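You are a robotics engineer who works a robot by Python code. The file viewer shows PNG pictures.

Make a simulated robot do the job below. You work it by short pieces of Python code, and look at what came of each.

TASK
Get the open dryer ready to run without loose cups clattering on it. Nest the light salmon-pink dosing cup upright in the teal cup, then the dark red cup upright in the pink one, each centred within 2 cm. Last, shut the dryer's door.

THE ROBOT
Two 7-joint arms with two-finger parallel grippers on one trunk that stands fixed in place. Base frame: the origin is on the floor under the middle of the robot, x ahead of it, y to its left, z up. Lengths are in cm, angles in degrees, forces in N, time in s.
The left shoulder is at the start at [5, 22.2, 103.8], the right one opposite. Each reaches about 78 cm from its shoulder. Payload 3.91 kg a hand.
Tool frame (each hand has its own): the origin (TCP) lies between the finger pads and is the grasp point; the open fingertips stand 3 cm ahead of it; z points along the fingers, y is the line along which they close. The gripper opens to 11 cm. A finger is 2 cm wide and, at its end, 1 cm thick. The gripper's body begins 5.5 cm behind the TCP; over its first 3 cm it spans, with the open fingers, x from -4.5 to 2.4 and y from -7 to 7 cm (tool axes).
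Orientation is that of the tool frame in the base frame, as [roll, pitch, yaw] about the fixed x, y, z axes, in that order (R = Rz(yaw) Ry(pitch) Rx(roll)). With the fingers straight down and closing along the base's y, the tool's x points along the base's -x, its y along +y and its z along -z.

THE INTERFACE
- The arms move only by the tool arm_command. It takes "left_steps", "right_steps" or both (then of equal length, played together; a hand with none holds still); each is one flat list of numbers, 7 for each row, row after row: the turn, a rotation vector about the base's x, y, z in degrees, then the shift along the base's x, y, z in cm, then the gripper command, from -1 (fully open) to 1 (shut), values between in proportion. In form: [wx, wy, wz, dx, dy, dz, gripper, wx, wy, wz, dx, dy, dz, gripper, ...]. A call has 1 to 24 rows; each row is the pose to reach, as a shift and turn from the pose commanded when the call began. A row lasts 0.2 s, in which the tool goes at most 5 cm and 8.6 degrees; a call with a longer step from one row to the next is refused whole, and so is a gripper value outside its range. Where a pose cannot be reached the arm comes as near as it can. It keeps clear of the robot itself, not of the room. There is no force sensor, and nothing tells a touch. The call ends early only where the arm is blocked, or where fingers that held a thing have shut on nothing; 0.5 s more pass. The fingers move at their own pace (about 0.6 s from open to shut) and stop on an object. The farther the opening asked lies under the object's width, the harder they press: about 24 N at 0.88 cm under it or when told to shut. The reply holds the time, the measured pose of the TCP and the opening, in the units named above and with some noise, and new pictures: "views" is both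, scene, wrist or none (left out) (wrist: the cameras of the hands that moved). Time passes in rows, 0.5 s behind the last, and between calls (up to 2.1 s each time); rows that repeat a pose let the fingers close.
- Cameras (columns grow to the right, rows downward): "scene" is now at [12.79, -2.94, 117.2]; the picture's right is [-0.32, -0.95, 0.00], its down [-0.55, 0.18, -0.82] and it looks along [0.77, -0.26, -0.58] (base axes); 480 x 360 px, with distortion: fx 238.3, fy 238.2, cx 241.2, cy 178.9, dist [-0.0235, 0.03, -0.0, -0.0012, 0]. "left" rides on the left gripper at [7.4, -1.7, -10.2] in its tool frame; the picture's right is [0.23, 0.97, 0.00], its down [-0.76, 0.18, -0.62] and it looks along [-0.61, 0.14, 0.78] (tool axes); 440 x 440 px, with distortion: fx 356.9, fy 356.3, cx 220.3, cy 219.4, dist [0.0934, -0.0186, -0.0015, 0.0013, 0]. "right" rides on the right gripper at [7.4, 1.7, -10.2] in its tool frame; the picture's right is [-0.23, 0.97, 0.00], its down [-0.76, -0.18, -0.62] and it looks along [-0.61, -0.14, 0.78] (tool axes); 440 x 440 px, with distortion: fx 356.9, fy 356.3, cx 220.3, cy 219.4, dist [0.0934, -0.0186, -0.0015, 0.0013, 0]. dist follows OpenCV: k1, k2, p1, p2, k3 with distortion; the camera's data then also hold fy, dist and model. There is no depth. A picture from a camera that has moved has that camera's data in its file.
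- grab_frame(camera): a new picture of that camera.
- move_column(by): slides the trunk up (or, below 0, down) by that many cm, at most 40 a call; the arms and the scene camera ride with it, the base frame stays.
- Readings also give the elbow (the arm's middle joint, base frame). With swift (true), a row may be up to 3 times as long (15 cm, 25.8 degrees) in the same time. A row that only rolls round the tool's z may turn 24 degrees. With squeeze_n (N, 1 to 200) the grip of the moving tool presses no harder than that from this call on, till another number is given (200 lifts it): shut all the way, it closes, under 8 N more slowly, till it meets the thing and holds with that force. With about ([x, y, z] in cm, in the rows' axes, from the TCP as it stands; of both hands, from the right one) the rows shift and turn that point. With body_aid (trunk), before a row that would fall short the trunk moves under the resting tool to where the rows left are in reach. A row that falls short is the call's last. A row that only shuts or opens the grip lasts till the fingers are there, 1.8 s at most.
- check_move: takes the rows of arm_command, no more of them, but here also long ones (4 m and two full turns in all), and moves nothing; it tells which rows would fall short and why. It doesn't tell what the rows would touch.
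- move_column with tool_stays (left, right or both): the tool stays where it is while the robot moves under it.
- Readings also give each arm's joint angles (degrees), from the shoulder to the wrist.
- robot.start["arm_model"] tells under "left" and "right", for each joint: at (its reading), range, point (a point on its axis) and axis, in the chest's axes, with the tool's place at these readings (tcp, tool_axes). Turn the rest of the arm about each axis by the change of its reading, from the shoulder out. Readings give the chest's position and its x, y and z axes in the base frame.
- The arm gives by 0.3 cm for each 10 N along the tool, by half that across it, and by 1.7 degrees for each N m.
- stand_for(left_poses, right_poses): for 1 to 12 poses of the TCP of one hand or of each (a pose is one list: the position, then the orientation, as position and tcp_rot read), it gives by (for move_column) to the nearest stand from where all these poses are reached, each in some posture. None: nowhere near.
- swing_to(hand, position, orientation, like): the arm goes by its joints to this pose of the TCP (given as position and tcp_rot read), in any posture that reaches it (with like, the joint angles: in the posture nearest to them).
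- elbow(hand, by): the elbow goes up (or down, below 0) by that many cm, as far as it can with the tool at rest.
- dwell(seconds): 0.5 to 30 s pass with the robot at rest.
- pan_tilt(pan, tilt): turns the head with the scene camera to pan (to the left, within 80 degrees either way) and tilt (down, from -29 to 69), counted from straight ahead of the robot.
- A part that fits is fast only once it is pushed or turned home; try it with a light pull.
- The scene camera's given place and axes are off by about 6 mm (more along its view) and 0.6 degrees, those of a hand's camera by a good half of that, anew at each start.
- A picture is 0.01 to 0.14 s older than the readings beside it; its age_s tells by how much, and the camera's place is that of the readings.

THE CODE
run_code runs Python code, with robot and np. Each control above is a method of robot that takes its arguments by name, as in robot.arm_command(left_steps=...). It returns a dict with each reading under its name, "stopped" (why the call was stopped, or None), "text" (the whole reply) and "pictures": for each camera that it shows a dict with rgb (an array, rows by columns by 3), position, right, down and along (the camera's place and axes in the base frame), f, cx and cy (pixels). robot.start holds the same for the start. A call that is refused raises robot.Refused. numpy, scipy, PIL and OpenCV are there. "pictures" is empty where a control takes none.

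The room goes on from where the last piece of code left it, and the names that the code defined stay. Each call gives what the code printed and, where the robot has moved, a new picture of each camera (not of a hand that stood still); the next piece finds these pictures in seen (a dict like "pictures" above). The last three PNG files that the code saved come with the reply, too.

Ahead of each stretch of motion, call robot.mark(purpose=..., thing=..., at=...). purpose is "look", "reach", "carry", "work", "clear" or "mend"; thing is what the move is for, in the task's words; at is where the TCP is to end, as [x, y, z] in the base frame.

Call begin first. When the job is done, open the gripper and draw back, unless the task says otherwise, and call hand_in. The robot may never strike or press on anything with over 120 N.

Request:
begin()

```text
The code runs in /workdir/runs/start0.
time_s: 0.0
left_position: [34.14, 0.03, 122.44]
left_tcp_rot: [-179.9, 0.0, -180.0]
left_finger_gap: 10.99
left_joint angles: [143.8, 4.9, -92.8, 61.0, 139.0, -115.2, 66.3]
left_elbow: [22.82, 22.99, 127.65]
right_position: [35.16, -44.74, 124.21]
right_tcp_rot: [-179.7, 0.0, -179.9]
right_finger_gap: 10.99
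right_joint angles: [149.9, -0.1, 106.0, 51.8, 32.2, 115.2, 123.3]
right_elbow: [20.23, -24.03, 129.24]
trunk travel left (down, up): [-28.0, 20.2]
chest position: [-0.01, 0.04, 103.8]
chest axes: [[1.0, 0.0, 0.0], [0.0, 1.0, 0.0], [0.0, 0.0, 1.0]]
head pan, tilt: [-18.5, 35.2]
at 0 s; pictures: scene, right, left
```

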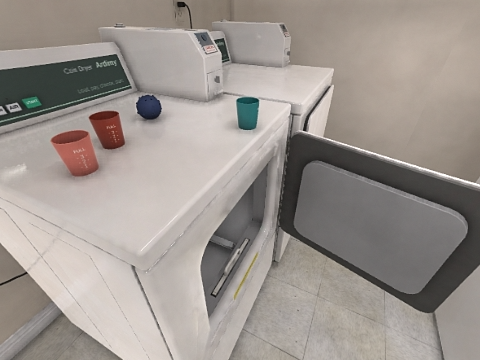

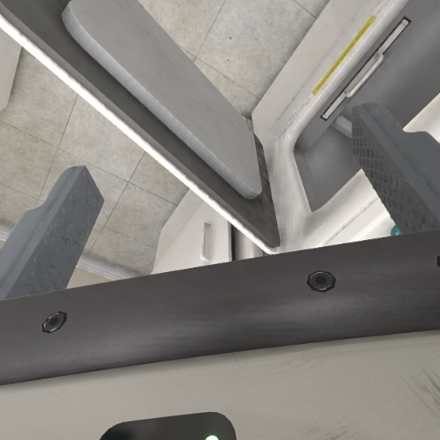

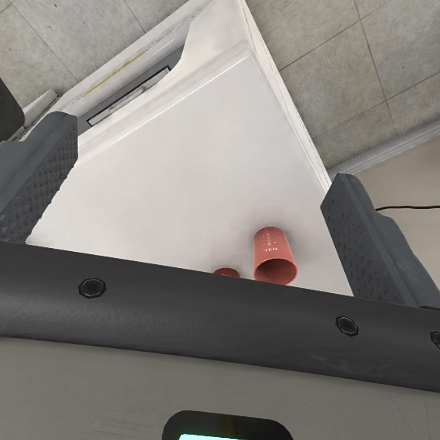

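```python
import cv2, json
from PIL import Image
s=robot.start
print(s.keys())
for k,v in s['pictures'].items():
    print(k,{a:b for a,b in v.items() if a!='rgb'})
print(s['arm_model'])
def save(p,name,scale=3,crop=None):
    im=p['rgb'] if isinstance(p,dict) else p
    if crop: im=im[crop[1]:crop[3],crop[0]:crop[2]]
    im=cv2.resize(np.ascontiguousarray(im),None,fx=scale,fy=scale,interpolation=cv2.INTER_CUBIC)
    Image.fromarray(im).save(name)
P0=s['pictures']
save(P0['scene'],'scene.png',3)
save(P0['left'],'left.png',2.5)
save(P0['right'],'right.png',2.5)
```

```text
dict_keys(['stopped', 'text', 'time_s', 'left_position', 'left_tcp_rot', 'left_finger_gap', 'left_joint angles', 'left_elbow', 'right_position', 'right_tcp_rot', 'right_finger_gap', 'right_joint angles', 'right_elbow', 'trunk travel left (down, up)', 'chest position', 'chest axes', 'head pan, tilt', 'pictures', 'arm_model'])
scene {'position': array([ 12.79,  -2.94, 117.2 ]), 'right': array([-0.3177, -0.9482,  0.    ]), 'down': array([-0.5472,  0.1834, -0.8166]), 'along': array([ 0.7743, -0.2594, -0.5771]), 'f': 238.3, 'cx': 241.2, 'cy': 178.9, 'fy': 238.2, 'dist': array([-0.0235,  0.03  , -0.    , -0.0012,  0.    ]), 'model': 'radial', 'age_s': 0.047}
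right {'position': array([ 27.93, -42.77, 134.36]), 'right': array([ 0.2272,  0.9738, -0.0031]), 'down': array([ 0.7614, -0.1757,  0.6239]), 'along': array([ 0.6071, -0.144 , -0.7814]), 'f': 356.9, 'cx': 220.3, 'cy': 219.4, 'fy': 356.3, 'dist': array([ 0.0934, -0.0186, -0.0015,  0.0013,  0.    ]), 'model': 'radial', 'age_s': 0.019}
left {'position': array([ 26.74,  -1.8 , 132.6 ]), 'right': array([-2.280e-01,  9.737e-01,  5.000e-04]), 'down': array([0.7615, 0.1781, 0.6232]), 'along': array([ 0.6067,  0.1425, -0.7821]), 'f': 356.9, 'cx': 220.3, 'cy': 219.4, 'fy': 356.3, 'dist': array([ 0.0934, -0.0186, -0.0015,  0.0013,  0.    ]), 'model': 'radial', 'age_s': 0.038}
{'left': {'at': [143.75, 4.86, -92.77, 60.95, 139.0, -115.17, 66.29], 'range': [[-66.0, 170.0], [-23.0, 147.0], [-147.0, 147.0], [2.0, 144.0], [-164.0, 164.0], [-115.0, 115.0], [-172.0, 172.0]], 'point': [[5.0, 15.78, 0.0], [5.0, 22.22, 0.0], [10.26, 22.98, 7.17], [22.71, 22.76, 23.99], [27.01, 16.23, 29.28], [34.13, 0.0, 37.6], [34.13, 0.0, 32.1]], 'axis': [[0.0, -1.0, 0.0], [-0.8065, 0.0, 0.5912], [-0.5891, -0.0848, -0.8036], [0.8031, 0.0482, -0.5939], [-0.3639, 0.8289, -0.4248], [-0.9156, -0.402, 0.0], [0.0002, -0.0004, 1.0]], 'slides': [False, False, False, False, False, False, False], 'tcp': [34.13, 0.01, 18.6], 'tool_axes': [[-1.0, 0.0001, 0.0002], [0.0001, 1.0, 0.0004], [-0.0002, 0.0004, -1.0]]}, 'right': {'at': [149.95, -0.09, 105.97, 51.81, 32.19, 115.16, 123.31], 'range': [[-66.0, 170.0], [-23.0, 147.0], [-147.0, 147.0], [2.0, 144.0], [-164.0, 164.0], [-115.0, 115.0], [-172.0, 172.0]], 'point': [[5.0, -15.78, 0.0], [5.0, -22.22, 0.0], [9.47, -22.21, 7.73], [20.38, -24.1, 25.49], [25.46, -29.86, 30.96], [35.2, -44.64, 39.34], [35.21, -44.66, 33.84]], 'axis': [[0.0, -1.0, 0.0], [0.8656, 0.0, -0.5008], [0.5008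, 0.0015, 0.8656], [0.8319, 0.2752, -0.4818], [0.4975, -0.7546, 0.4279], [0.835, 0.5502, -0.0005], [0.0013, -0.0027, -1.0]], 'slides': [False, False, False, False, False, False, False], 'tcp': [35.22, -44.7, 20.34], 'tool_axes': [[-1.0, -0.0011, -0.0013], [-0.0011, 1.0, -0.0027], [0.0013, -0.0027, -1.0]]}}
at 0 s; pictures: scene.png, left.png, right.png
```

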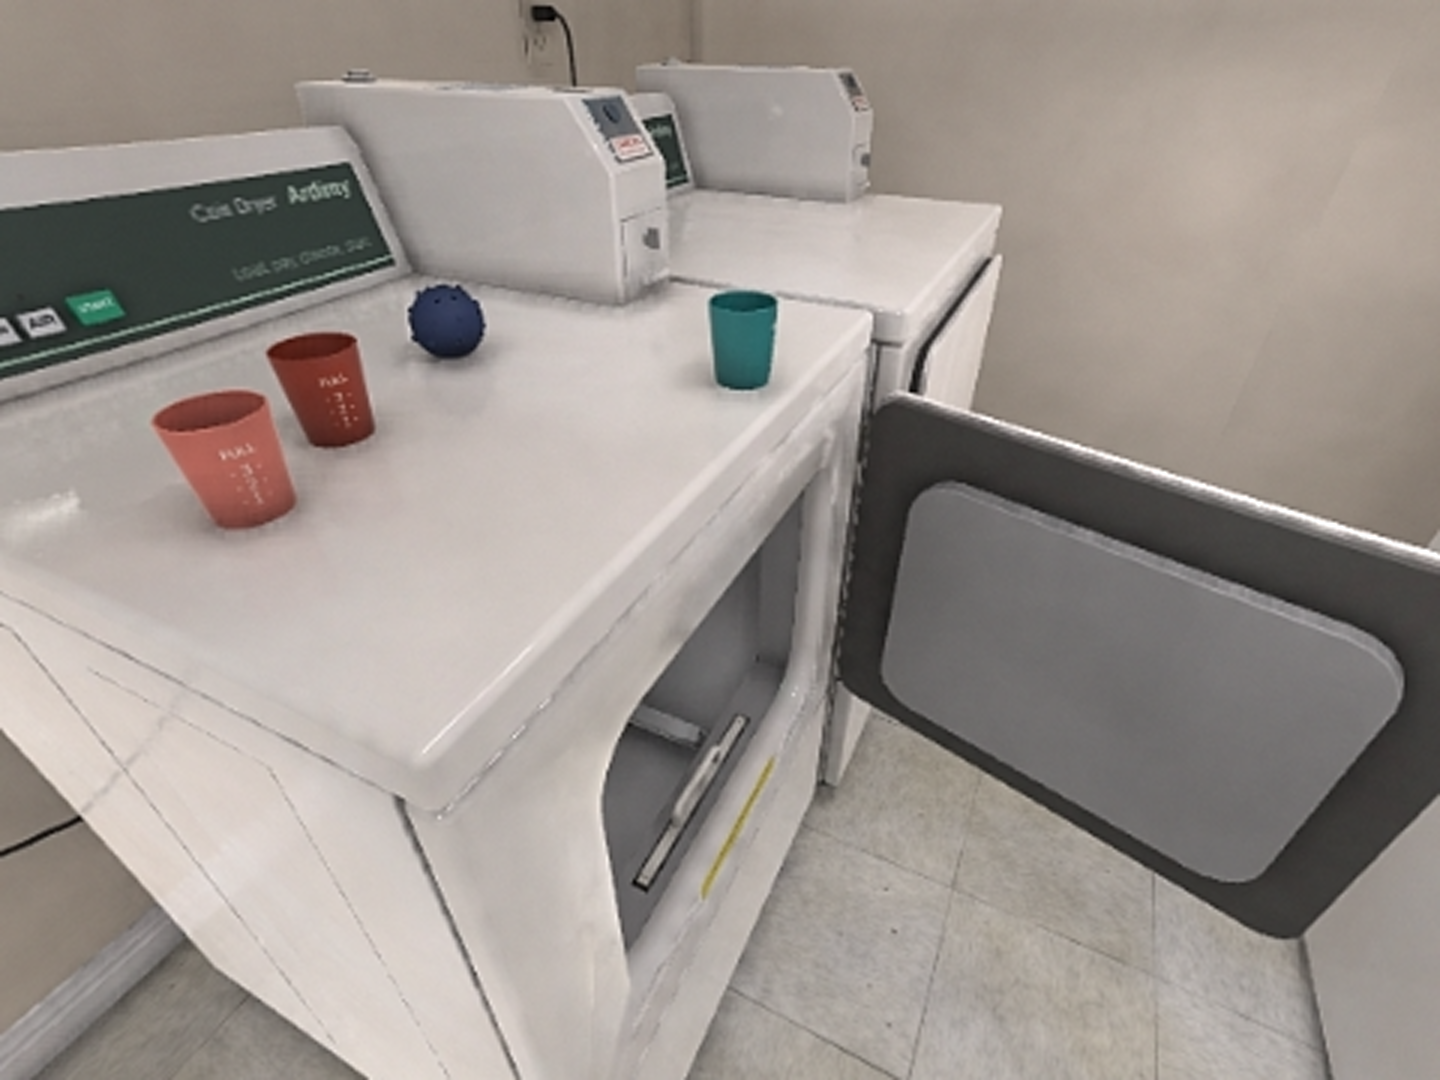

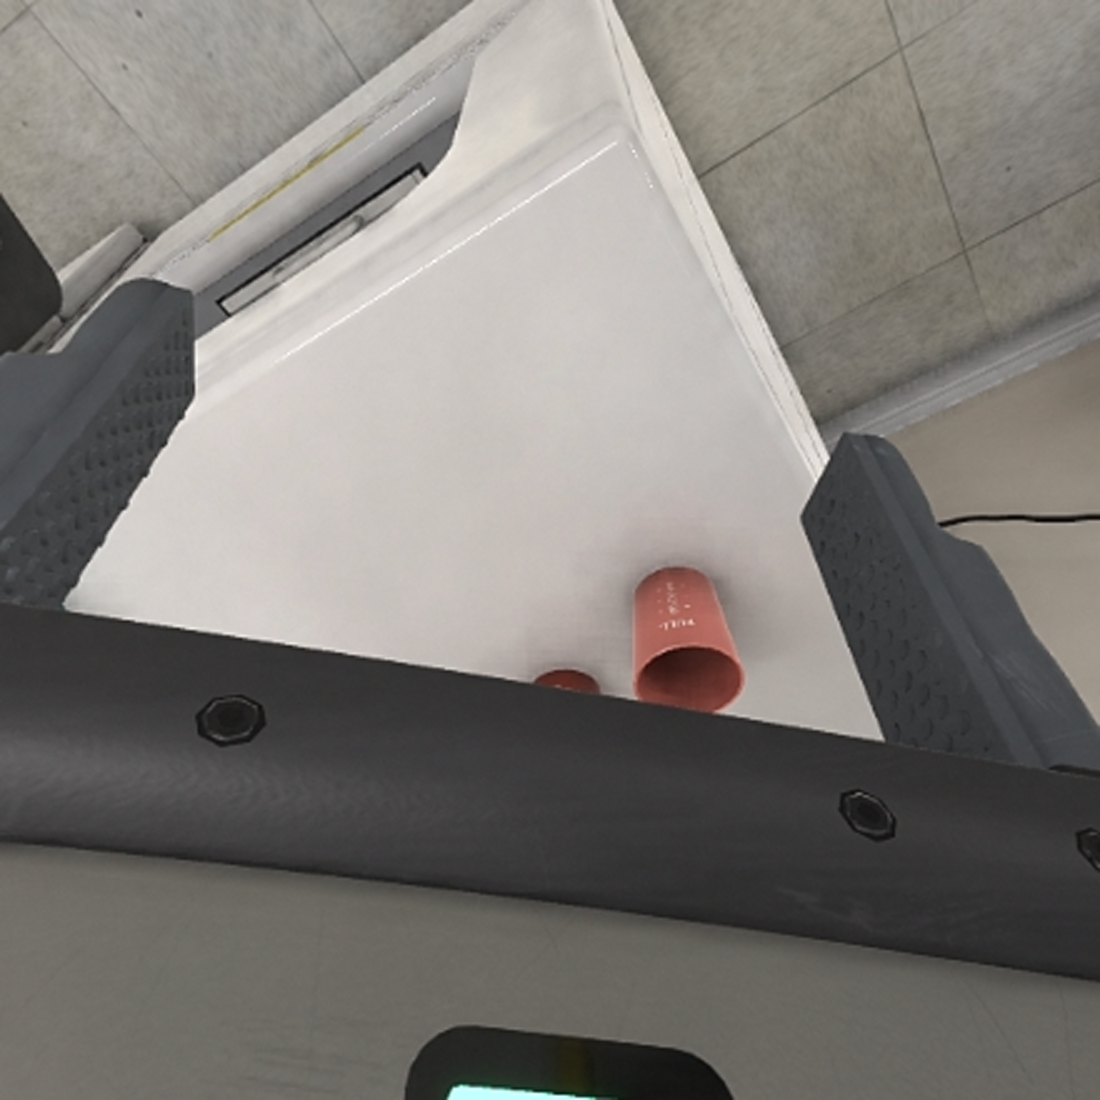

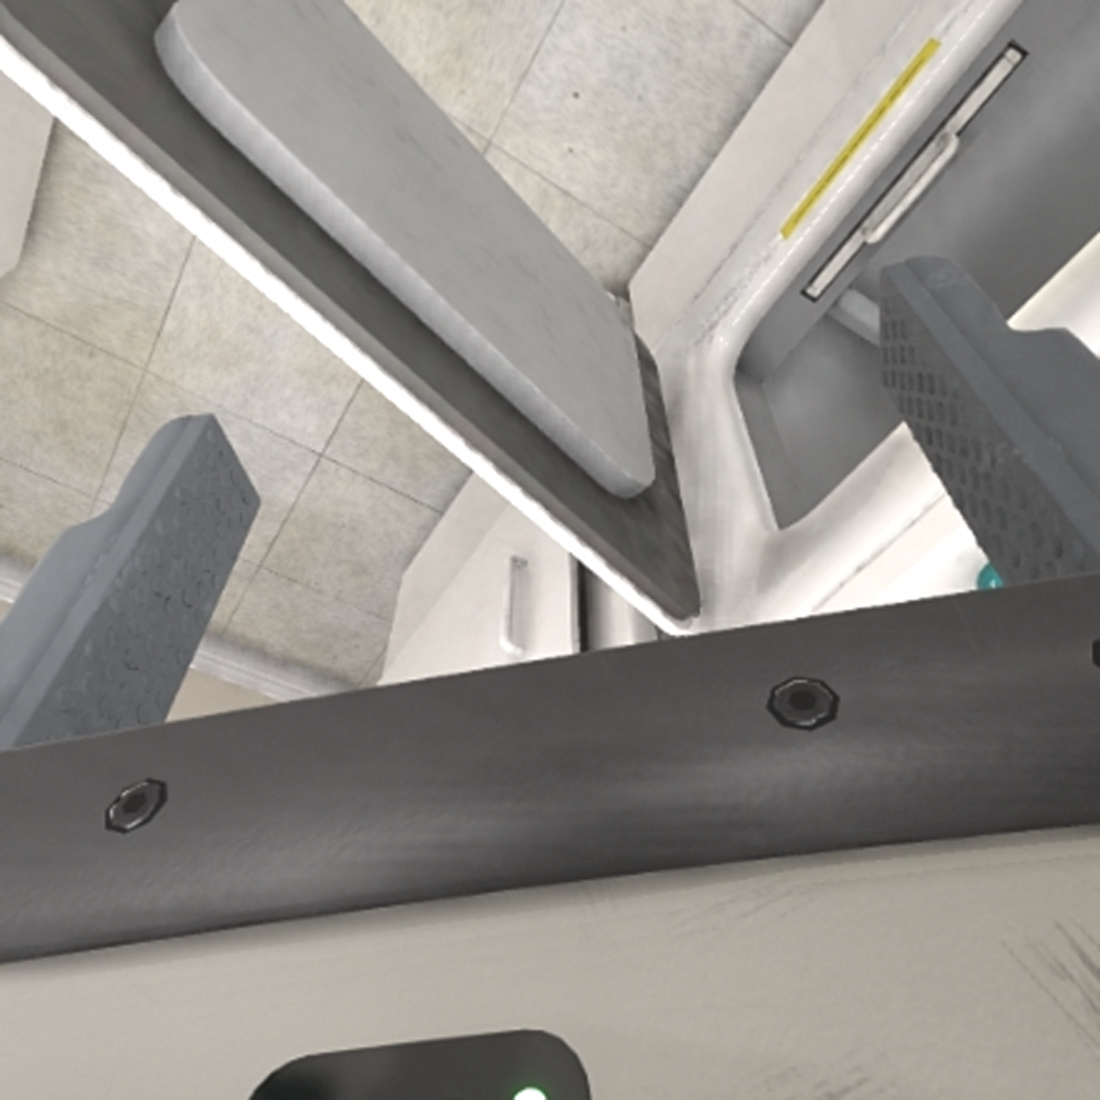

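```python
def Kd(p):
    return np.array([[p['f'],0,p['cx']],[0,p.get('fy',p['f']),p['cy']],[0,0,1.]]), np.array(p.get('dist',np.zeros(5)),float)
def Rc(p): return np.stack([p['right'],p['down'],p['along']],1)
def ray(p,uv):
    K,d=Kd(p)
    n=cv2.undistortPoints(np.array(uv,float).reshape(-1,1,2),K,d).reshape(-1,2)
    r=np.c_[n,np.ones(len(n))]@Rc(p).T
    r/=np.linalg.norm(r,axis=1)[:,None]
    return r[0] if np.ndim(uv)==1 else r
def proj(p,X):
    K,d=Kd(p)
    X=np.array(X,float)
    c=(X.reshape(-1,3)-p['position'])@np.linalg.inv(Rc(p)).T
    uv=cv2.projectPoints(c,np.zeros(3),np.zeros(3),K,d)[0].reshape(-1,2)
    return uv[0] if X.ndim==1 else uv
def onz(p,uv,z):
    r=ray(p,uv); return p['position']+r*(z-p['position'][2])/r[2]
def tri(*obs):
    A=np.zeros((3,3));b=np.zeros(3)
    for p,uv in obs:
        r=ray(p,uv);M=np.eye(3)-np.outer(r,r);A+=M;b+=M@p['position']
    X=np.linalg.solve(A,b)
    return X,[np.round(proj(p,X)-uv,1) for p,uv in obs]
def avg(cam,n=6):
    ps=[robot.grab_frame(camera=cam)['pictures'][cam] for i in range(n)]
    p=dict(ps[0]); p['rgb']=np.mean([q['rgb'] for q in ps],0).round().astype(np.uint8)
    for k in ['position','right','down','along']: p[k]=np.mean([q[k] for q in ps],0)
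    return p
np.set_printoptions(precision=2,suppress=True)
A0={c:avg(c) for c in ['scene','left','right']}
def zoom(p,name,crop,scale,pts=None,step=10):
    im=p['rgb'][crop[1]:crop[3],crop[0]:crop[2]]
    im=cv2.resize(np.ascontiguousarray(im),None,fx=scale,fy=scale,interpolation=cv2.INTER_CUBIC)
    T=lambda u,v:(int(round((u-crop[0]+.5)*scale-.5)),int(round((v-crop[1]+.5)*scale-.5)))
    if step:
        for u in range((crop[0]//step+1)*step,crop[2],step):
            x=T(u,0)[0]; cv2.line(im,(x,0),(x,8),(255,255,0),1); cv2.putText(im,str(u),(x-12,20),0,.4,(0,0,255),1)
        for v in range((crop[1]//step+1)*step,crop[3],step):
            y=T(0,v)[1]; cv2.line(im,(0,y),(8,y),(255,255,0),1); cv2.putText(im,str(v),(10,y+4),0,.4,(0,0,255),1)
    if pts is not None:
        for q in pts: cv2.circle(im,T(*q),1,(0,255,0),-1)
    Image.fromarray(im).save(name)
zoom(A0['scene'],'a.png',(40,95,140,185),10)
zoom(A0['scene'],'b.png',(220,85,310,145),11)
zoom(A0['left'],'c.png',(200,210,310,300),10)
for c in A0: print(A0[c]['position'],A0[c]['along'])
```

```text
[ 12.79  -2.94 117.2 ] [ 0.77 -0.26 -0.58]
[ 26.74  -1.8  132.6 ] [ 0.61  0.14 -0.78]
[ 27.93 -42.77 134.36] [ 0.61 -0.14 -0.78]
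at 0 s; pictures: a.png, b.png, c.png
```

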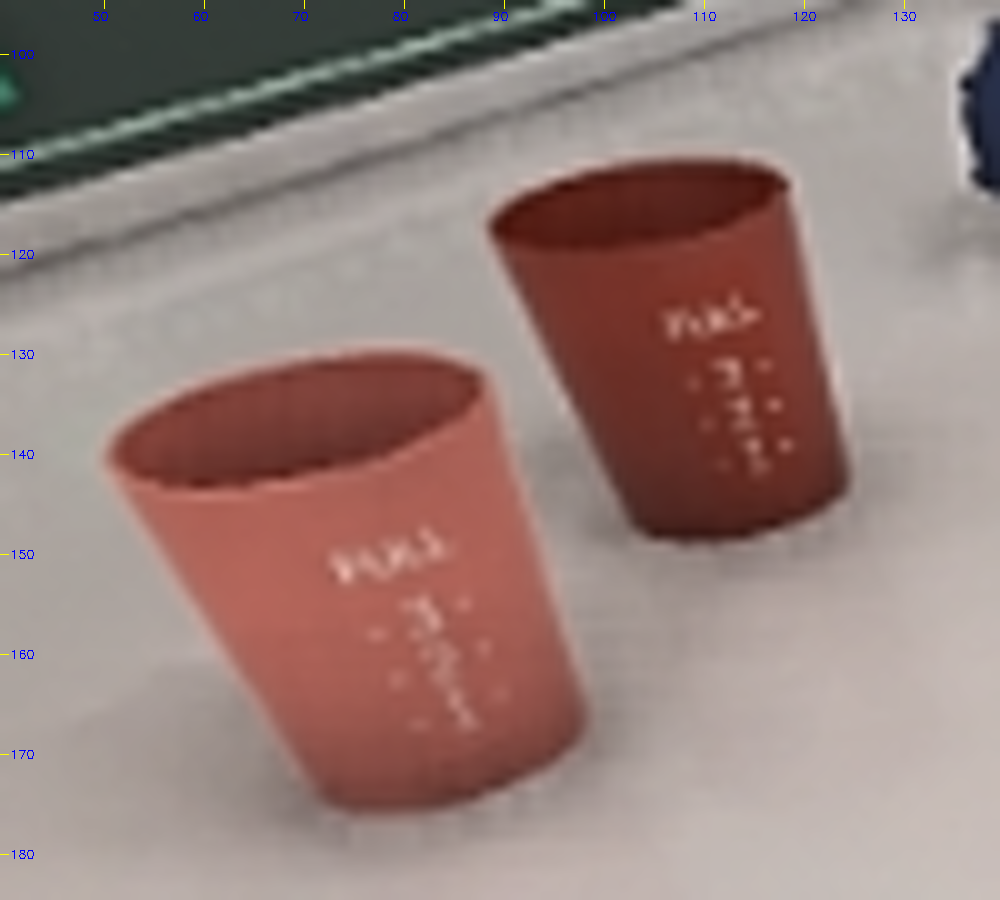

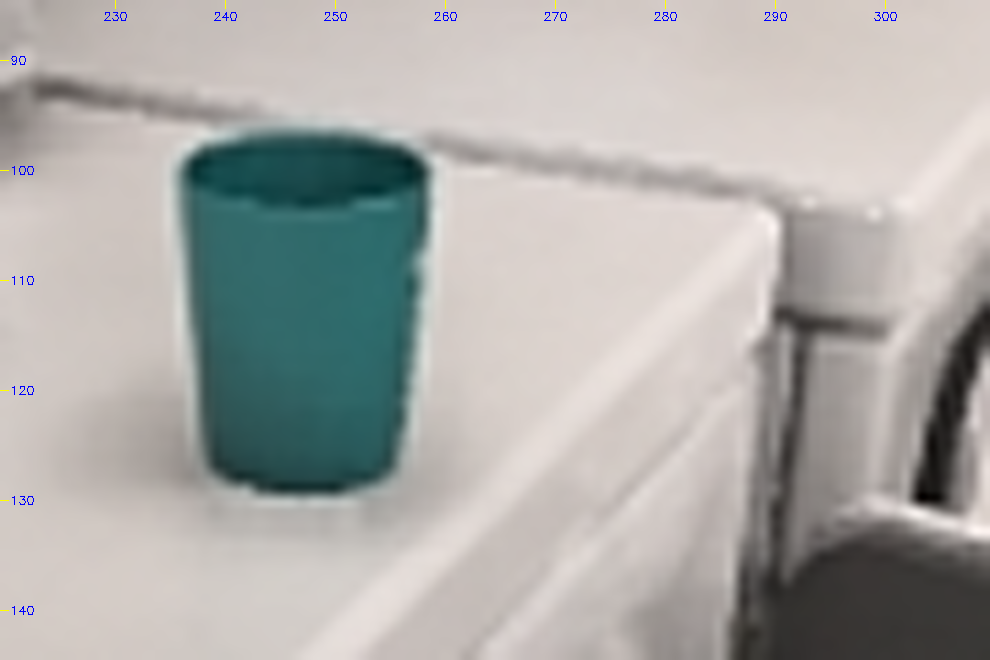

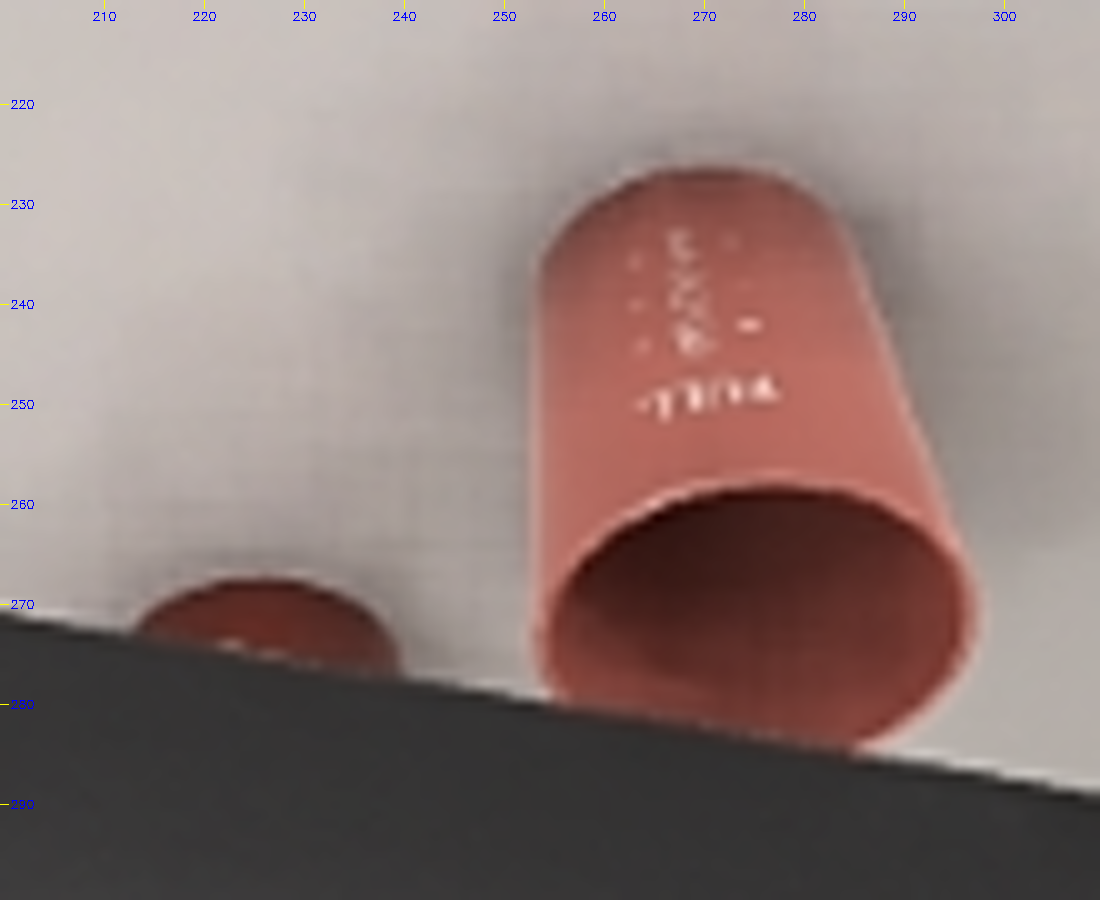

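```python
S,L,R=A0['scene'],A0['left'],A0['right']
print('pink rim c',tri((S,(69.5,136.5)),(L,(275.4,271.8))))
print('FULL',tri((S,(78.5,150.3)),(L,(271,249.2))))
print('3',tri((S,(82,156.2)),(L,(269,243.5))))
print('corner highlight',tri((S,(424/3,752/3)),(L,(617/2.5,143/2.5))))
print('yellow near',tri((S,(705/3,895/3)),(R,(935/2.5,41/2.5))))
print('yellow far',tri((S,(772/3,760/3)),(R,(785/2.5,236/2.5))))
print('lint near',tri((S,(641/3,887/3)),(R,(1017/2.5,47/2.5))))
print('lint far',tri((S,(742/3,715/3)),(R,(810/2.5,297/2.5))))
print('door top hinge corner',tri((S,(893/3,393/3)),(R,(685/2.5,628/2.5))))
print('floor dot',tri((S,(893/3,931/3)),(R,(576/2.5,95/2.5))))
print('floor cross',tri((S,(952/3,886/3)),(R,(489/2.5,146/2.5))))
```

```text
pink rim c (array([60.44, 13.96, 98.53]), [array([ 0.4, -0. ]), array([0.4, 0. ])])
FULL (array([58.14, 12.77, 96.67]), [array([ 0.2, -0. ]), array([0.2, 0. ])])
3 (array([58.31, 12.69, 95.34]), [array([ 0.2, -0. ]), array([0.3, 0. ])])
corner highlight (array([36.65,  3.4 , 90.71]), [array([-0.7,  0.2]), array([-0.8, -0.1])])
yellow near (array([ 51.31, -13.76,  42.17]), [array([-0.1, -0.1]), array([-0.1, -0.1])])
yellow far (array([ 65.55, -27.16,  41.53]), [array([0.1, 0.1]), array([0.1, 0.2])])
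lint near (array([53.27, -7.45, 43.86]), [array([0.2, 0.3]), array([0.3, 0.4])])
lint far (array([ 71.7 , -25.34,  43.87]), [array([0.3, 0.3]), array([0.4, 0.5])])
door top hinge corner (array([ 76.08, -43.72,  84.97]), [array([-0.1, -0.1]), array([-0.1, -0.2])])
floor dot (array([ 56.9 , -46.28,   1.29]), [array([0.6, 0.6]), array([0.7, 1. ])])
floor cross (array([ 60.29, -59.32,   1.13]), [array([0.6, 0.5]), array([0.7, 0.9])])
at 0 s; pictures: none, as the robot has not moved
```

```python
from scipy.optimize import least_squares
from scipy.spatial import ConvexHull
from scipy import ndimage as ndi
def contour(p,crop,kind,seed,thr=None,sc=6):
    im=p['rgb'][crop[1]:crop[3],crop[0]:crop[2]].astype(np.float32)
    im=cv2.resize(im,None,fx=sc,fy=sc,interpolation=cv2.INTER_CUBIC)
    r,g,b=im[...,0],im[...,1],im[...,2]
    f=(r-g)/(r+g+1) if kind=='red' else (g-r)/(r+g+1)
    m=f>(thr if thr else (0.14 if kind=='red' else 0.1))
    lab,n=ndi.label(m)
    l=lab[int((seed[1]-crop[1])*sc),int((seed[0]-crop[0])*sc)]
    m=ndi.binary_fill_holes(lab==l)
    c=max(cv2.findContours(m.astype(np.uint8),cv2.RETR_EXTERNAL,cv2.CHAIN_APPROX_NONE)[0],key=len)[:,0,:].astype(float)
    return ((c+.5)/sc-.5+crop[:2])[::6]
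th=np.linspace(0,2*np.pi,72,endpoint=False)
def circ(x,y,z,r): return np.c_[x+r*np.cos(th),y+r*np.sin(th),np.full(len(th),z)]
def sd(poly,pts):
    h=ConvexHull(poly); return (pts@h.equations[:,:2].T+h.equations[:,2]).max(1)
def cone(c):
    x,y,z0,h,rb,rt=c; return np.r_[circ(x,y,z0,rb),circ(x,y,z0+h,rt)]
cp=contour(S,(40,120,105,185),'red',(75,160))
cr=contour(S,(85,100,135,155),'red',(105,135),0.17)
ct=contour(S,(225,85,270,140),'teal',(247,115))
cpl=contour(L,(245,215,305,295),'red',(260,250)); cpl=cpl[cpl[:,1]<278+(cpl[:,0]-255)*0.16]
def res(v):
    return np.r_[sd(proj(S,cone(v)),cp),sd(proj(L,cone(v)),cpl)]
f=least_squares(res,[60,14,90.5,8,2.3,3],loss='soft_l1',f_scale=.3); pink=f.x;print('pink',pink,np.std(f.fun))
z0=pink[2]
out={}
for n,c,x0 in [('pinkS',cp,[60,14]),('red',cr,[70,12]),('teal',ct,[75,-25])]:
    f=least_squares(lambda v:sd(proj(S,cone([v[0],v[1],z0,*v[2:]])),c),[*x0,8,2.3,3],loss='soft_l1',f_scale=.3)
    out[n]=np.r_[f.x[:2],z0,f.x[2:]];print(n,out[n],np.std(f.fun))
zoom(S,'a.png',(40,95,140,185),10,np.r_[proj(S,cone(pink)),proj(S,cone(out['red']))])
zoom(S,'b.png',(220,85,310,145),11,proj(S,cone(out['teal'])))
zoom(L,'c.png',(200,210,310,300),10,np.r_[proj(L,cone(pink)),proj(L,cone(out['red']))])
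```

```text
pink [60.75 13.99 91.29  7.13  2.43  2.97] 0.34867011570137685
pinkS [60.78 14.08 91.29  7.12  2.42  2.97] 0.10191488623302312
red [70.92  9.7  91.29  7.1   2.33  2.91] 0.07549307198538902
teal [ 71.08 -24.18  91.29   7.08   2.36   2.91] 0.12479006880064324
at 0 s; pictures: a.png, b.png, c.png
```

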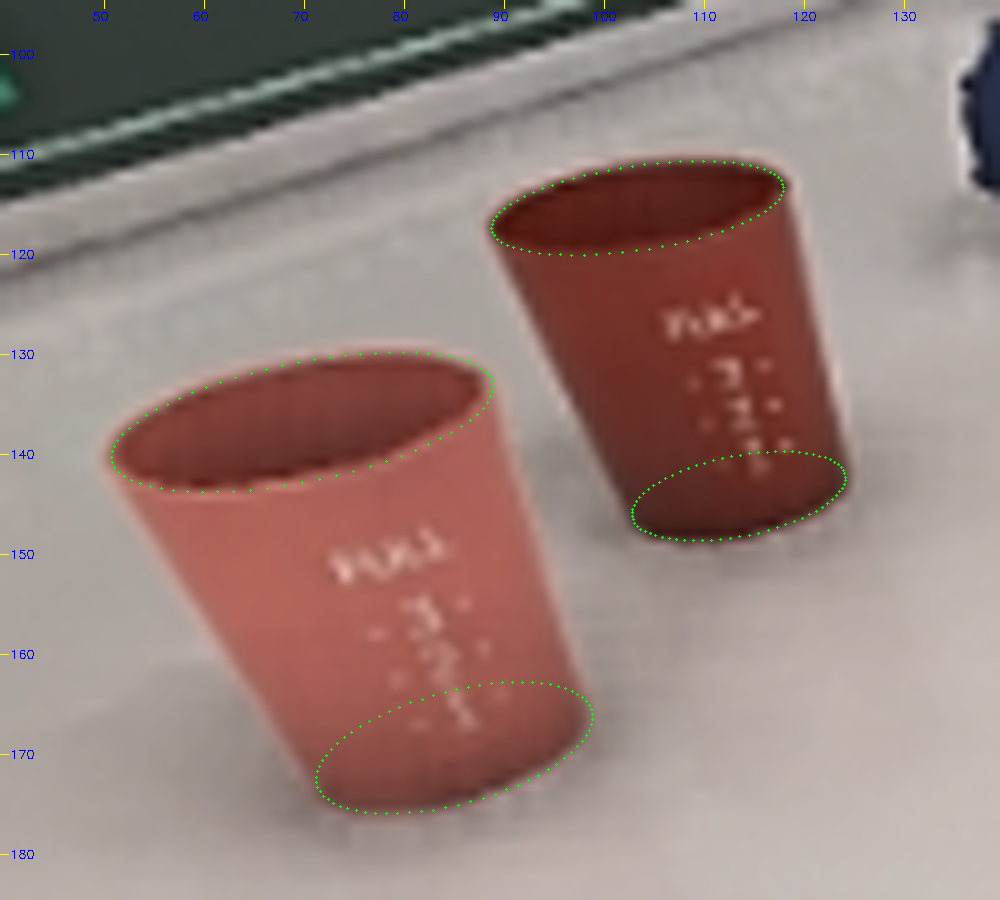

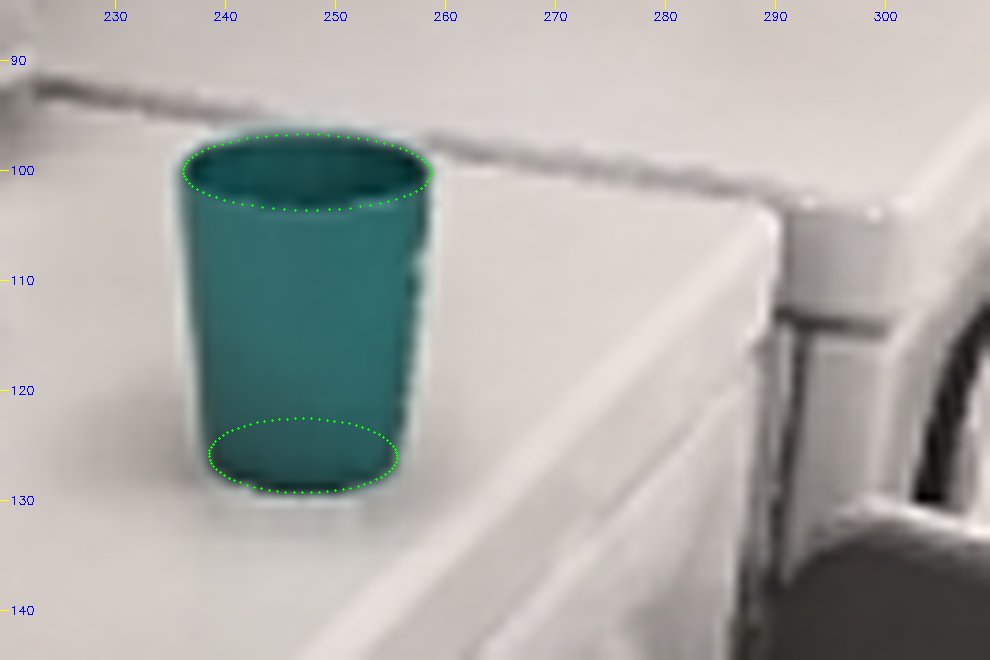

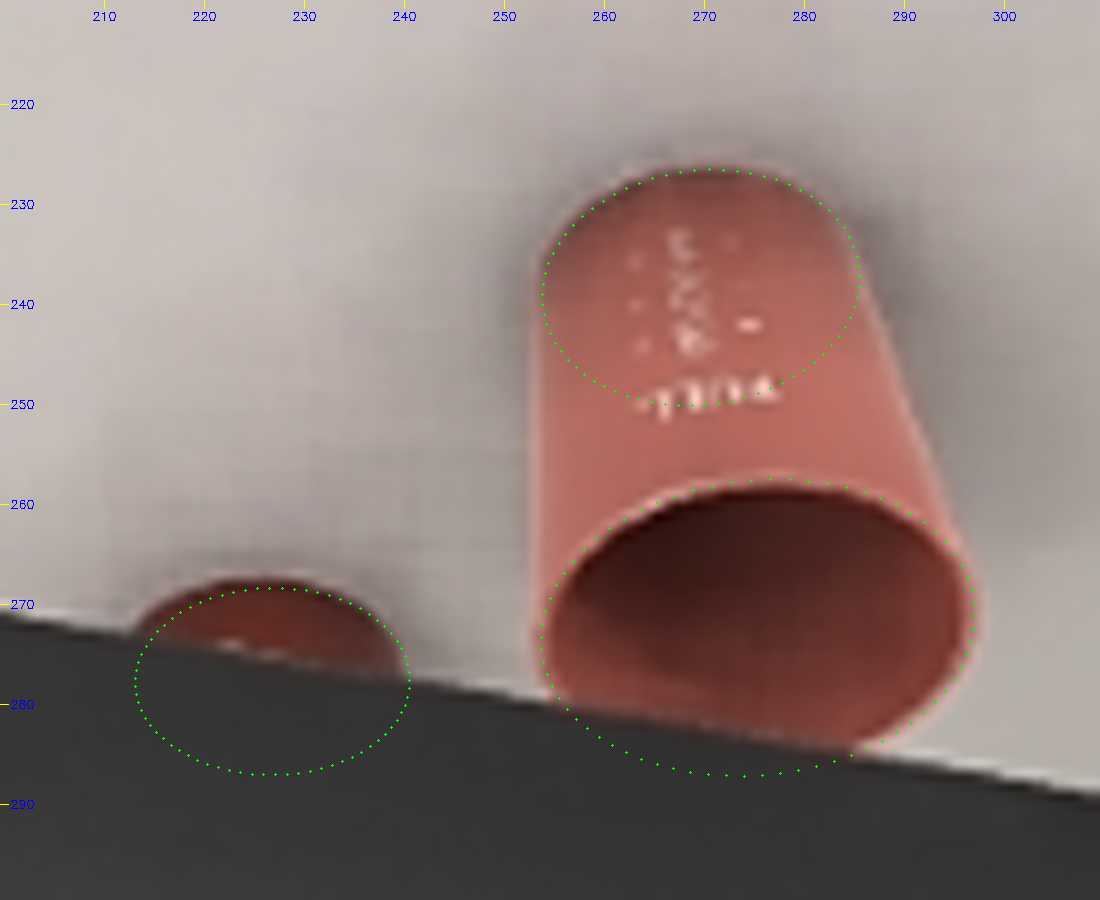

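```python
from scipy.spatial.transform import Rotation as Rot, Slerp
red=out['red'];teal=out['teal']
AM=s['arm_model']
def fk(q,hand='right',chest=(0,0,103.8)):
    m=AM[hand];Rr=np.eye(3);t=np.zeros(3);pts=[]
    for i in range(7):
        p=np.array(m['point'][i]);a=np.array(m['axis'][i]);a=a/np.linalg.norm(a)
        pts.append(Rr@p+t+chest)
        Ri=Rot.from_rotvec(a*np.radians(q[i]-m['at'][i])).as_matrix()
        t=t+Rr@(p-Ri@p);Rr=Rr@Ri
    return Rr@np.array(m['tcp'])+t+chest,Rr@np.array(m['tool_axes']).T,np.array(pts)
def ik(p,Rm,q0,hand='right',chest=(0,0,103.8),w=0.002):
    rg=np.array(AM[hand]['range']);q0=np.clip(q0,rg[:,0]+.01,rg[:,1]-.01)
    def r(q):
        a,b,_=fk(q,hand,chest);return np.r_[a-p,30*Rot.from_matrix(b@Rm.T).as_rotvec(),w*(q-q0)]
    f=least_squares(r,q0,bounds=(rg[:,0],rg[:,1]))
    return f.x,np.linalg.norm(f.fun[:6])
def ori(az,dip,up=True):
    a,d=np.radians([az,dip]);z=np.array([np.cos(a)*np.cos(d),np.sin(a)*np.cos(d),-np.sin(d)])
    y=np.array([-np.sin(a),np.cos(a),0.])*(-1 if up else 1)
    return np.stack([np.cross(y,z),y,z],1)
eul=lambda M:Rot.from_matrix(M).as_euler('xyz',degrees=True)
mat=lambda e:Rot.from_euler('xyz',e,degrees=True).as_matrix()
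q0=np.array(s['right_joint angles'])
print(fk(q0))
for dip in [25,30,35,45]:
  for up in [True,False]:
    for n,c,az in [('pink',pink,40),('teal',teal,0),('red',red,28)]:
        M=ori(az,dip,up);p=np.array([c[0],c[1],98])-M[:,2]*1.0
        qq=q0.copy(); qq[6]-=180*up
        q,e=ik(p,M,qq);print(dip,up,n,q.round(0),round(e,2),fk(q)[2][3].round(0))
print('ball',onz(S,(149,107),94.7))
for n,uv in [('coin box front-left base',(625/3,303/3)),('coin fr',(668/3,285/3)),('top far corner',(289,104)),('panel base',(410/3,275/3)),('panel base',(0,415/3))]: print(n,onz(S,uv,91.3))
for uv in [(900/3,393/3),(1200/3,480/3),(1438/3,553/3)]: print(onz(S,uv,85))
for uv in [(670/2.5,622/2.5),(300/2.5,325/2.5),(0,55/2.5)]: print(onz(R,uv,85))
```

```text
(array([ 35.25, -44.67, 124.11]), array([[-1., -0.,  0.],
       [-0.,  1., -0.],
       [-0., -0., -1.]]), array([[  5.  , -15.78, 103.8 ],
       [  5.  , -22.22, 103.8 ],
       [  9.48, -22.21, 111.53],
       [ 20.4 , -24.09, 129.28],
       [ 25.49, -29.85, 134.74],
       [ 35.25, -44.62, 143.11],
       [ 35.25, -44.64, 137.61]]))
25 True pink [ 96. -23. 147.   2.  72.  43. -39.] 10.92 [ 33. -12. 105.]
25 True teal [123. -23. 142.  78. 132.  28. -97.] 0.0 [ 29. -12. 117.]
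25 True red [ 94. -23. 147.   2.  51.  31. -17.] 3.9 [ 33. -12. 104.]
25 False pink [ 96. -23. 147.   2.  72.  43. 141.] 10.92 [ 33. -12. 105.]
25 False teal [123. -23. 142.  78. 132.  28.  83.] 0.0 [ 29. -12. 117.]
25 False red [ 95. -23. 147.   2.  51.  31. 163.] 3.9 [ 33. -12. 104.]
30 True pink [ 98. -23. 147.   2.  68.  48. -34.] 10.23 [ 33. -12. 106.]
30 True teal [122. -23. 140.  75. 116.  28. -80.] 0.0 [ 29. -12. 117.]
30 True red [ 96. -23. 147.   2.  48.  36. -14.] 3.21 [ 33. -12. 105.]
30 False pink [ 98. -23. 147.   2.  68.  48. 146.] 10.23 [ 33. -12. 106.]
30 False teal [122. -23. 140.  75. 115.  28. 100.] 0.0 [ 29. -12. 117.]
30 False red [ 96. -23. 147.   2.  48.  36. 166.] 3.21 [ 33. -12. 105.]
35 True pink [ 99. -23. 147.   2.  64.  53. -30.] 9.51 [ 33. -12. 107.]
35 True teal [121. -23. 137.  71. 101.  31. -64.] 0.0 [ 30. -12. 117.]
35 True red [ 97. -23. 147.   2.  47.  42. -12.] 2.59 [ 33. -12. 106.]
35 False pink [ 99. -23. 147.   2.  64.  53. 150.] 9.51 [ 33. -12. 107.]
35 False teal [121. -23. 137.  71. 101.  31. 116.] 0.0 [ 30. -12. 117.]
35 False red [ 97. -23. 147.   2.  47.  42. 168.] 2.59 [ 33. -12. 106.]
45 True pink [102. -23. 147.   2.  59.  62. -25.] 8.22 [ 33. -12. 108.]
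45 True teal [118. -21. 132.  60.  80.  41. -41.] 0.0 [ 31. -13. 116.]
45 True red [100. -23. 147.   2.  45.  52.  -9.] 2.47 [ 33. -12. 107.]
45 False pink [102. -23. 147.   2.  59.  62. 155.] 8.22 [ 33. -12. 108.]
45 False teal [118. -21. 132.  60.  80.  41. 139.] 0.0 [ 31. -13. 116.]
45 False red [100. -23. 147.   2.  45.  52. 171.] 2.48 [ 33. -12. 107.]
ball [85.31  0.66 94.7 ]
coin box front-left base [ 96.27 -18.72  91.3 ]
coin fr [101.78 -25.4   91.3 ]
top far corner [ 84.36 -44.14  91.3 ]
panel base [117.05   5.49  91.3 ]
panel base [82.61 35.89 91.3 ]
[ 75.71 -44.4   85.  ]
[ 50.83 -60.2   85.  ]
[ 36.86 -67.82  85.  ]
[ 75.24 -44.71  85.  ]
[ 46.7  -62.35  85.  ]
[ 31.17 -70.58  85.  ]
at 0 s; pictures: none, as the robot has not moved
```

```python
rng=np.random.default_rng(0)
rg=np.array(AM['right']['range'])
for dip in [30]:
  for up in [True]:
    for n,c,az in [('pink',pink,45),('teal',teal,10),('red',red,35)]:
        M=ori(az,dip,up);p=np.array([c[0],c[1],98])-M[:,2]*1.0
        for k in range(14):
            qq=rng.uniform(rg[:,0],rg[:,1])
            q,e=ik(p,M,qq)
            if e<.3: print(dip,up,n,q.round(0),round(e,2),fk(q)[2][3].round(0))
poses=[]
for c,az in [(pink,45),(teal,10),(red,35)]:
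    M=ori(az,30);poses.append([*(np.array([c[0],c[1],98])-M[:,2]),*eul(M)])
print(robot.stand_for(right_poses=np.array(poses).tolist())['text'])
```

```text
30 True pink [ 128.  -11. -144.   72.   21.    2.  -47.] 0.0 [ 29. -16. 120.]
30 True pink [  57.  -23.  -18.   72. -164.   72.  -11.] 0.0 [ 29. -10.  91.]
30 True pink [  66.   -8.  -41.   72. -145.   65.    7.] 0.0 [ 32. -17.  93.]
30 True pink [  60.  -15.  -29.   72. -154.   69.   -2.] 0.0 [ 31. -14.  91.]
30 True pink [  99.    6.  -95.   72. -112.   34.   37.] 0.0 [ 34. -24. 108.]
30 True teal [  64.   26.  -29.   73.   36.  -64. -171.] 0.0 [ 30. -34.  93.]
30 True teal [ 124.   28. -147.   73.  -94.   12.   52.] 0.01 [ 28. -35. 118.]
30 True teal [ 70. -20.  44.  73. 164.  73. -42.] 0.0 [ 32. -13.  95.]
30 True teal [  59.    7.    1.   73. -164.   73.  -10.] 0.0 [ 31. -26.  90.]
30 True teal [117. -23. 129.  73. -59. -44.  97.] 0.0 [ 31. -12. 115.]
30 True teal [ -66.  143.   56.   73.   75.  -25. -135.] 0.0 [ 28. -39. 113.]
30 True teal [117. -23. 129.  73. -59. -44.  97.] 0.0 [ 31. -12. 115.]
30 True teal [ 120.   33. -137.   73. -100.   18.   49.] 0.0 [ 28. -37. 115.]
30 True teal [124. -15. 147.  73. 112.  34. -91.] 0.0 [ 30. -16. 119.]
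30 True teal [ -66.  143.   56.   73. -105.   25.   45.] 0.0 [ 28. -39. 113.]
30 True teal [  60.   15.  -11.   73. -155.   70.   -2.] 0.0 [ 31. -30.  91.]
30 True red [ 74. -20. -12.  40.  17. -55. 169.] 0.0 [ 32. -12.  98.]
30 True red [ 74. -18. -18.  40.  22. -55. 172.] 0.0 [ 33. -12.  98.]
30 True red [ 73. -23.  -4.  40.  11. -56. 166.] 0.0 [ 32. -10.  98.]
30 True red [ 74. -18. -18.  40.  22. -55. 172.] 0.01 [ 33. -12.  98.]
30 True red [ 112.  -12. -145.   40.  158.  -16.  172.] 0.01 [ 32. -15. 113.]
30 True red [  95.   -3.  -90.   40. -100.   34.   15.] 0.0 [ 35. -19. 106.]
30 True red [  90.   -4.  -78.   40.   69.  -39. -167.] 0.0 [ 35. -18. 104.]
30 True red [ 96.  -3. -94.  40. -96.  33.  16.] 0.0 [ 34. -19. 107.]
by: None
at 0 s; pictures: scene
```

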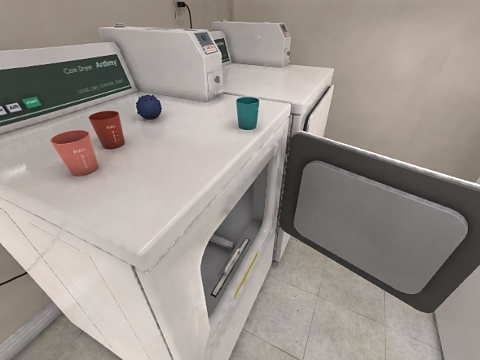

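```python
for hand in ['right','left']:
 for n,c,azs in ([('pink',pink,[35,50]),('teal',teal,[0,15]),('red',red,[25,35])] if hand=='right' else [('pink',pink,[-10]),('teal',teal,[-35]),('red',red,[-10])]):
  for az in azs:
    o=[]
    for dip in [10,20,30,40]:
      for up in [True,False]:
        M=ori(az,dip,up);ps=[*(np.array([c[0],c[1],98])-M[:,2]),*eul(M)]
        r=robot.stand_for(**{hand+'_poses':[np.array(ps).tolist()]})
        o.append((dip,int(up),r.get('by')))
    print(hand,n,az,o)
print(r)
```

```text
right pink 35 [(10, 1, 0.0), (10, 0, 0.0), (20, 1, 0.0), (20, 0, 0.0), (30, 1, 0.0), (30, 0, 0.0), (40, 1, 0.0), (40, 0, 0.0)]
right pink 50 [(10, 1, 0.0), (10, 0, 0.0), (20, 1, 0.0), (20, 0, 0.0), (30, 1, 0.0), (30, 0, 0.0), (40, 1, 0.0), (40, 0, 0.0)]
right teal 0 [(10, 1, 0.0), (10, 0, 0.0), (20, 1, 0.0), (20, 0, 0.0), (30, 1, 0.0), (30, 0, 0.0), (40, 1, 0.0), (40, 0, 0.0)]
right teal 15 [(10, 1, 0.0), (10, 0, 0.0), (20, 1, 0.0), (20, 0, 0.0), (30, 1, 0.0), (30, 0, 0.0), (40, 1, 0.0), (40, 0, 0.0)]
right red 25 [(10, 1, 0.0), (10, 0, 0.0), (20, 1, 0.0), (20, 0, 0.0), (30, 1, None), (30, 0, None), (40, 1, None), (40, 0, None)]
right red 35 [(10, 1, 0.0), (10, 0, 0.0), (20, 1, 0.0), (20, 0, 0.0), (30, 1, None), (30, 0, None), (40, 1, None), (40, 0, None)]
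left pink -10 [(10, 1, 0.0), (10, 0, 0.0), (20, 1, 0.0), (20, 0, 0.0), (30, 1, 0.0), (30, 0, 0.0), (40, 1, 0.0), (40, 0, 0.0)]
left teal -35 [(10, 1, None), (10, 0, None), (20, 1, None), (20, 0, None), (30, 1, None), (30, 0, None), (40, 1, None), (40, 0, None)]
left red -10 [(10, 1, 0.0), (10, 0, 0.0), (20, 1, 0.0), (20, 0, 0.0), (30, 1, 0.0), (30, 0, 0.0), (40, 1, 0.0), (40, 0, 0.0)]
{'stopped': None, 'text': 'by: 0.0', 'by': 0.0, 'pictures': {}}
at 0 s; pictures: scene
```

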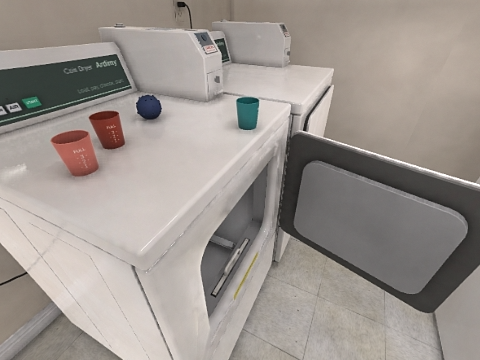

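```python
cmd={'right':[np.array([35.2,-44.7,124.17]),mat([180,0,180])]}
def rows_to(wps,hand='right',start=None):
    p0,R0=start if start else cmd[hand]
    o=[]
    for p,M,g in wps: o+=[*np.degrees(Rot.from_matrix(M@R0.T).as_rotvec()),*(np.array(p)-p0),g]
    return [float(x) for x in o]
def gp(c,M,z=97.9,back=1.7): return np.array([c[0],c[1],z])-M[:,2]*back
for up in [False,True]:
    M=ori(40,24,up);h=np.array([np.cos(np.radians(40)),np.sin(np.radians(40)),0])
    pre=gp(pink,M)-h*10+[0,0,4]
    w=[(pre,M,-1),(gp(pink,M),M,-1),(gp(pink,M)+[0,0,9],M,-1),(gp(teal,M)+[0,0,9],M,-1),(gp(teal,M)+[0,0,2],M,-1),(gp(teal,M)-h*8+[0,0,4],M,-1),(gp(red,M)-h*9+[0,0,4],M,-1),(gp(red,M),M,-1),(gp(red,M)+[0,0,4],M,-1)]
    print(up,pre);print(robot.check_move(right_steps=rows_to(w))['text'])
    print(robot.stand_for(right_poses=[[*map(float,p),*map(float,eul(M))] for p,M,g in w])['text'])
    for qq in ([[70,0,-50,80,-135,55,15]] if up else [[70,0,-50,80,45,-55,15]]):
        qq=np.array(qq,float)
        for i,(p,M_,g) in enumerate(w):
            qq,e=ik(p,M,qq);print(qq.round(0),round(e,2),fk(qq)[2][3].round(0))
            if i==0:q1=qq
        for t in np.linspace(0,1,9):
            a,b,c=fk(q0+(q1-q0)*t);print('  ',a.round(0),b[:,2].round(2),c[3].round(0),c[5].round(0))
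```

```text
False [ 51.9    6.56 102.59]
right hand would fall short: row 1, 2, 3, 4, 7, 8, 9 (row 1: the arm would meet the robot's body; short by 42.3 cm and 56.0 degrees; another posture of the arm reaches the last pose; with body_aid the robot looks for a place from which the rows are in reach)
by: 10.0
[ 65.  11. -48. 106.  34. -73.  30.] 0.0 [ 32. -26.  93.]
[ 67.  -1. -53.  79.  31. -57.  24.] 0.0 [ 33. -20.  94.]
[ 79.  -4. -48.  74.  38. -64.  22.] 0.0 [ 34. -19.  99.]
[ 79.  25. -20.  50.  71. -71. -36.] 0.0 [ 32. -34. 100.]
[ 68.  26. -18.  56.  72. -67. -38.] 0.0 [ 31. -35.  96.]
[ 61.  37. -13.  72.  77. -74. -33.] 0.0 [ 27. -40.  94.]
[ 64.   3. -31.  81.  38. -66.   3.] 0.0 [ 32. -23.  92.]
[ 72.  -9. -33.  48.  39. -48.  -8.] 0.0 [ 33. -16.  96.]
[ 77. -10. -32.  46.  40. -51.  -8.] 0.0 [ 34. -16.  99.]
   [ 35. -45. 124.] [ 0. -0. -1.] [ 20. -24. 129.] [ 35. -45. 143.]
   [ 32. -57. 122.] [-0.1  -0.43 -0.9 ] [ 24. -25. 126.] [ 34. -49. 140.]
   [ 25. -64. 128.] [-0.33 -0.78 -0.53] [ 28. -25. 123.] [ 32. -49. 138.]
   [ 21. -63. 140.] [-0.49 -0.87  0.06] [ 30. -26. 119.] [ 30. -46. 139.]
   [ 24. -52. 152.] [-0.39 -0.63  0.67] [ 33. -26. 114.] [ 31. -40. 139.]
   [ 34. -34. 156.] [-0.02 -0.15  0.99] [ 34. -26. 109.] [ 34. -31. 138.]
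   [ 46. -15. 148.] [0.44 0.34 0.83] [ 35. -26. 104.] [ 38. -21. 132.]
   [ 54.   0. 128.] [0.72 0.64 0.27] [ 34. -26.  98.] [ 40. -12. 123.]
   [ 52.   7. 103.] [ 0.7   0.59 -0.41] [ 32. -26.  93.] [ 39.  -5. 110.]
True [ 51.9    6.56 102.59]
right hand would fall short: row 1, 2, 3, 4, 5, 6, 7, 8, 9 (row 1: joint 6, 7 at its end (1 is at the shoulder); short by 41.9 cm and 106.0 degrees; another posture of the arm reaches the last pose; with body_aid the robot looks for a place from which the rows are in reach)
by: 10.0
[  65.   11.  -48.  106. -146.   73.   30.] 0.0 [ 32. -26.  93.]
[  67.   -1.  -53.   79. -149.   57.   24.] 0.0 [ 33. -20.  94.]
[  78.   -4.  -48.   74. -142.   64.   22.] 0.0 [ 34. -19.  99.]
[  79.   25.  -20.   50. -109.   71.  -36.] 0.0 [ 32. -34. 100.]
[  68.   26.  -18.   56. -108.   67.  -38.] 0.0 [ 31. -35.  96.]
[  61.   37.  -13.   72. -103.   74.  -33.] 0.0 [ 27. -40.  94.]
[  63.    3.  -31.   81. -142.   66.    3.] 0.0 [ 32. -23.  92.]
[  72.   -9.  -33.   48. -141.   48.   -8.] 0.0 [ 33. -16.  96.]
[  77.  -10.  -32.   46. -140.   51.   -8.] 0.0 [ 34. -16.  99.]
   [ 35. -45. 124.] [ 0. -0. -1.] [ 20. -24. 129.] [ 35. -45. 143.]
   [ 24. -52. 124.] [-0.52 -0.18 -0.84] [ 24. -25. 126.] [ 34. -49. 140.]
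   [ 14. -50. 131.] [-0.91 -0.03 -0.41] [ 28. -25. 123.] [ 32. -49. 138.]
   [ 13. -40. 140.] [-0.93  0.36  0.05] [ 30. -26. 119.] [ 30. -46. 139.]
   [ 20. -26. 145.] [-0.59  0.76  0.27] [ 33. -26. 114.] [ 31. -40. 139.]
   [ 32. -13. 141.] [-0.1   0.98  0.19] [ 34. -26. 109.] [ 34. -31. 138.]
   [ 44.  -4. 131.] [ 0.32  0.94 -0.07] [ 35. -26. 104.] [ 38. -21. 132.]
   [ 51.   2. 117.] [ 0.58  0.76 -0.3 ] [ 34. -26.  98.] [ 40. -12. 123.]
   [ 52.   7. 103.] [ 0.7   0.59 -0.41] [ 32. -26.  93.] [ 39.  -5. 110.]
at 0 s; pictures: scene
```

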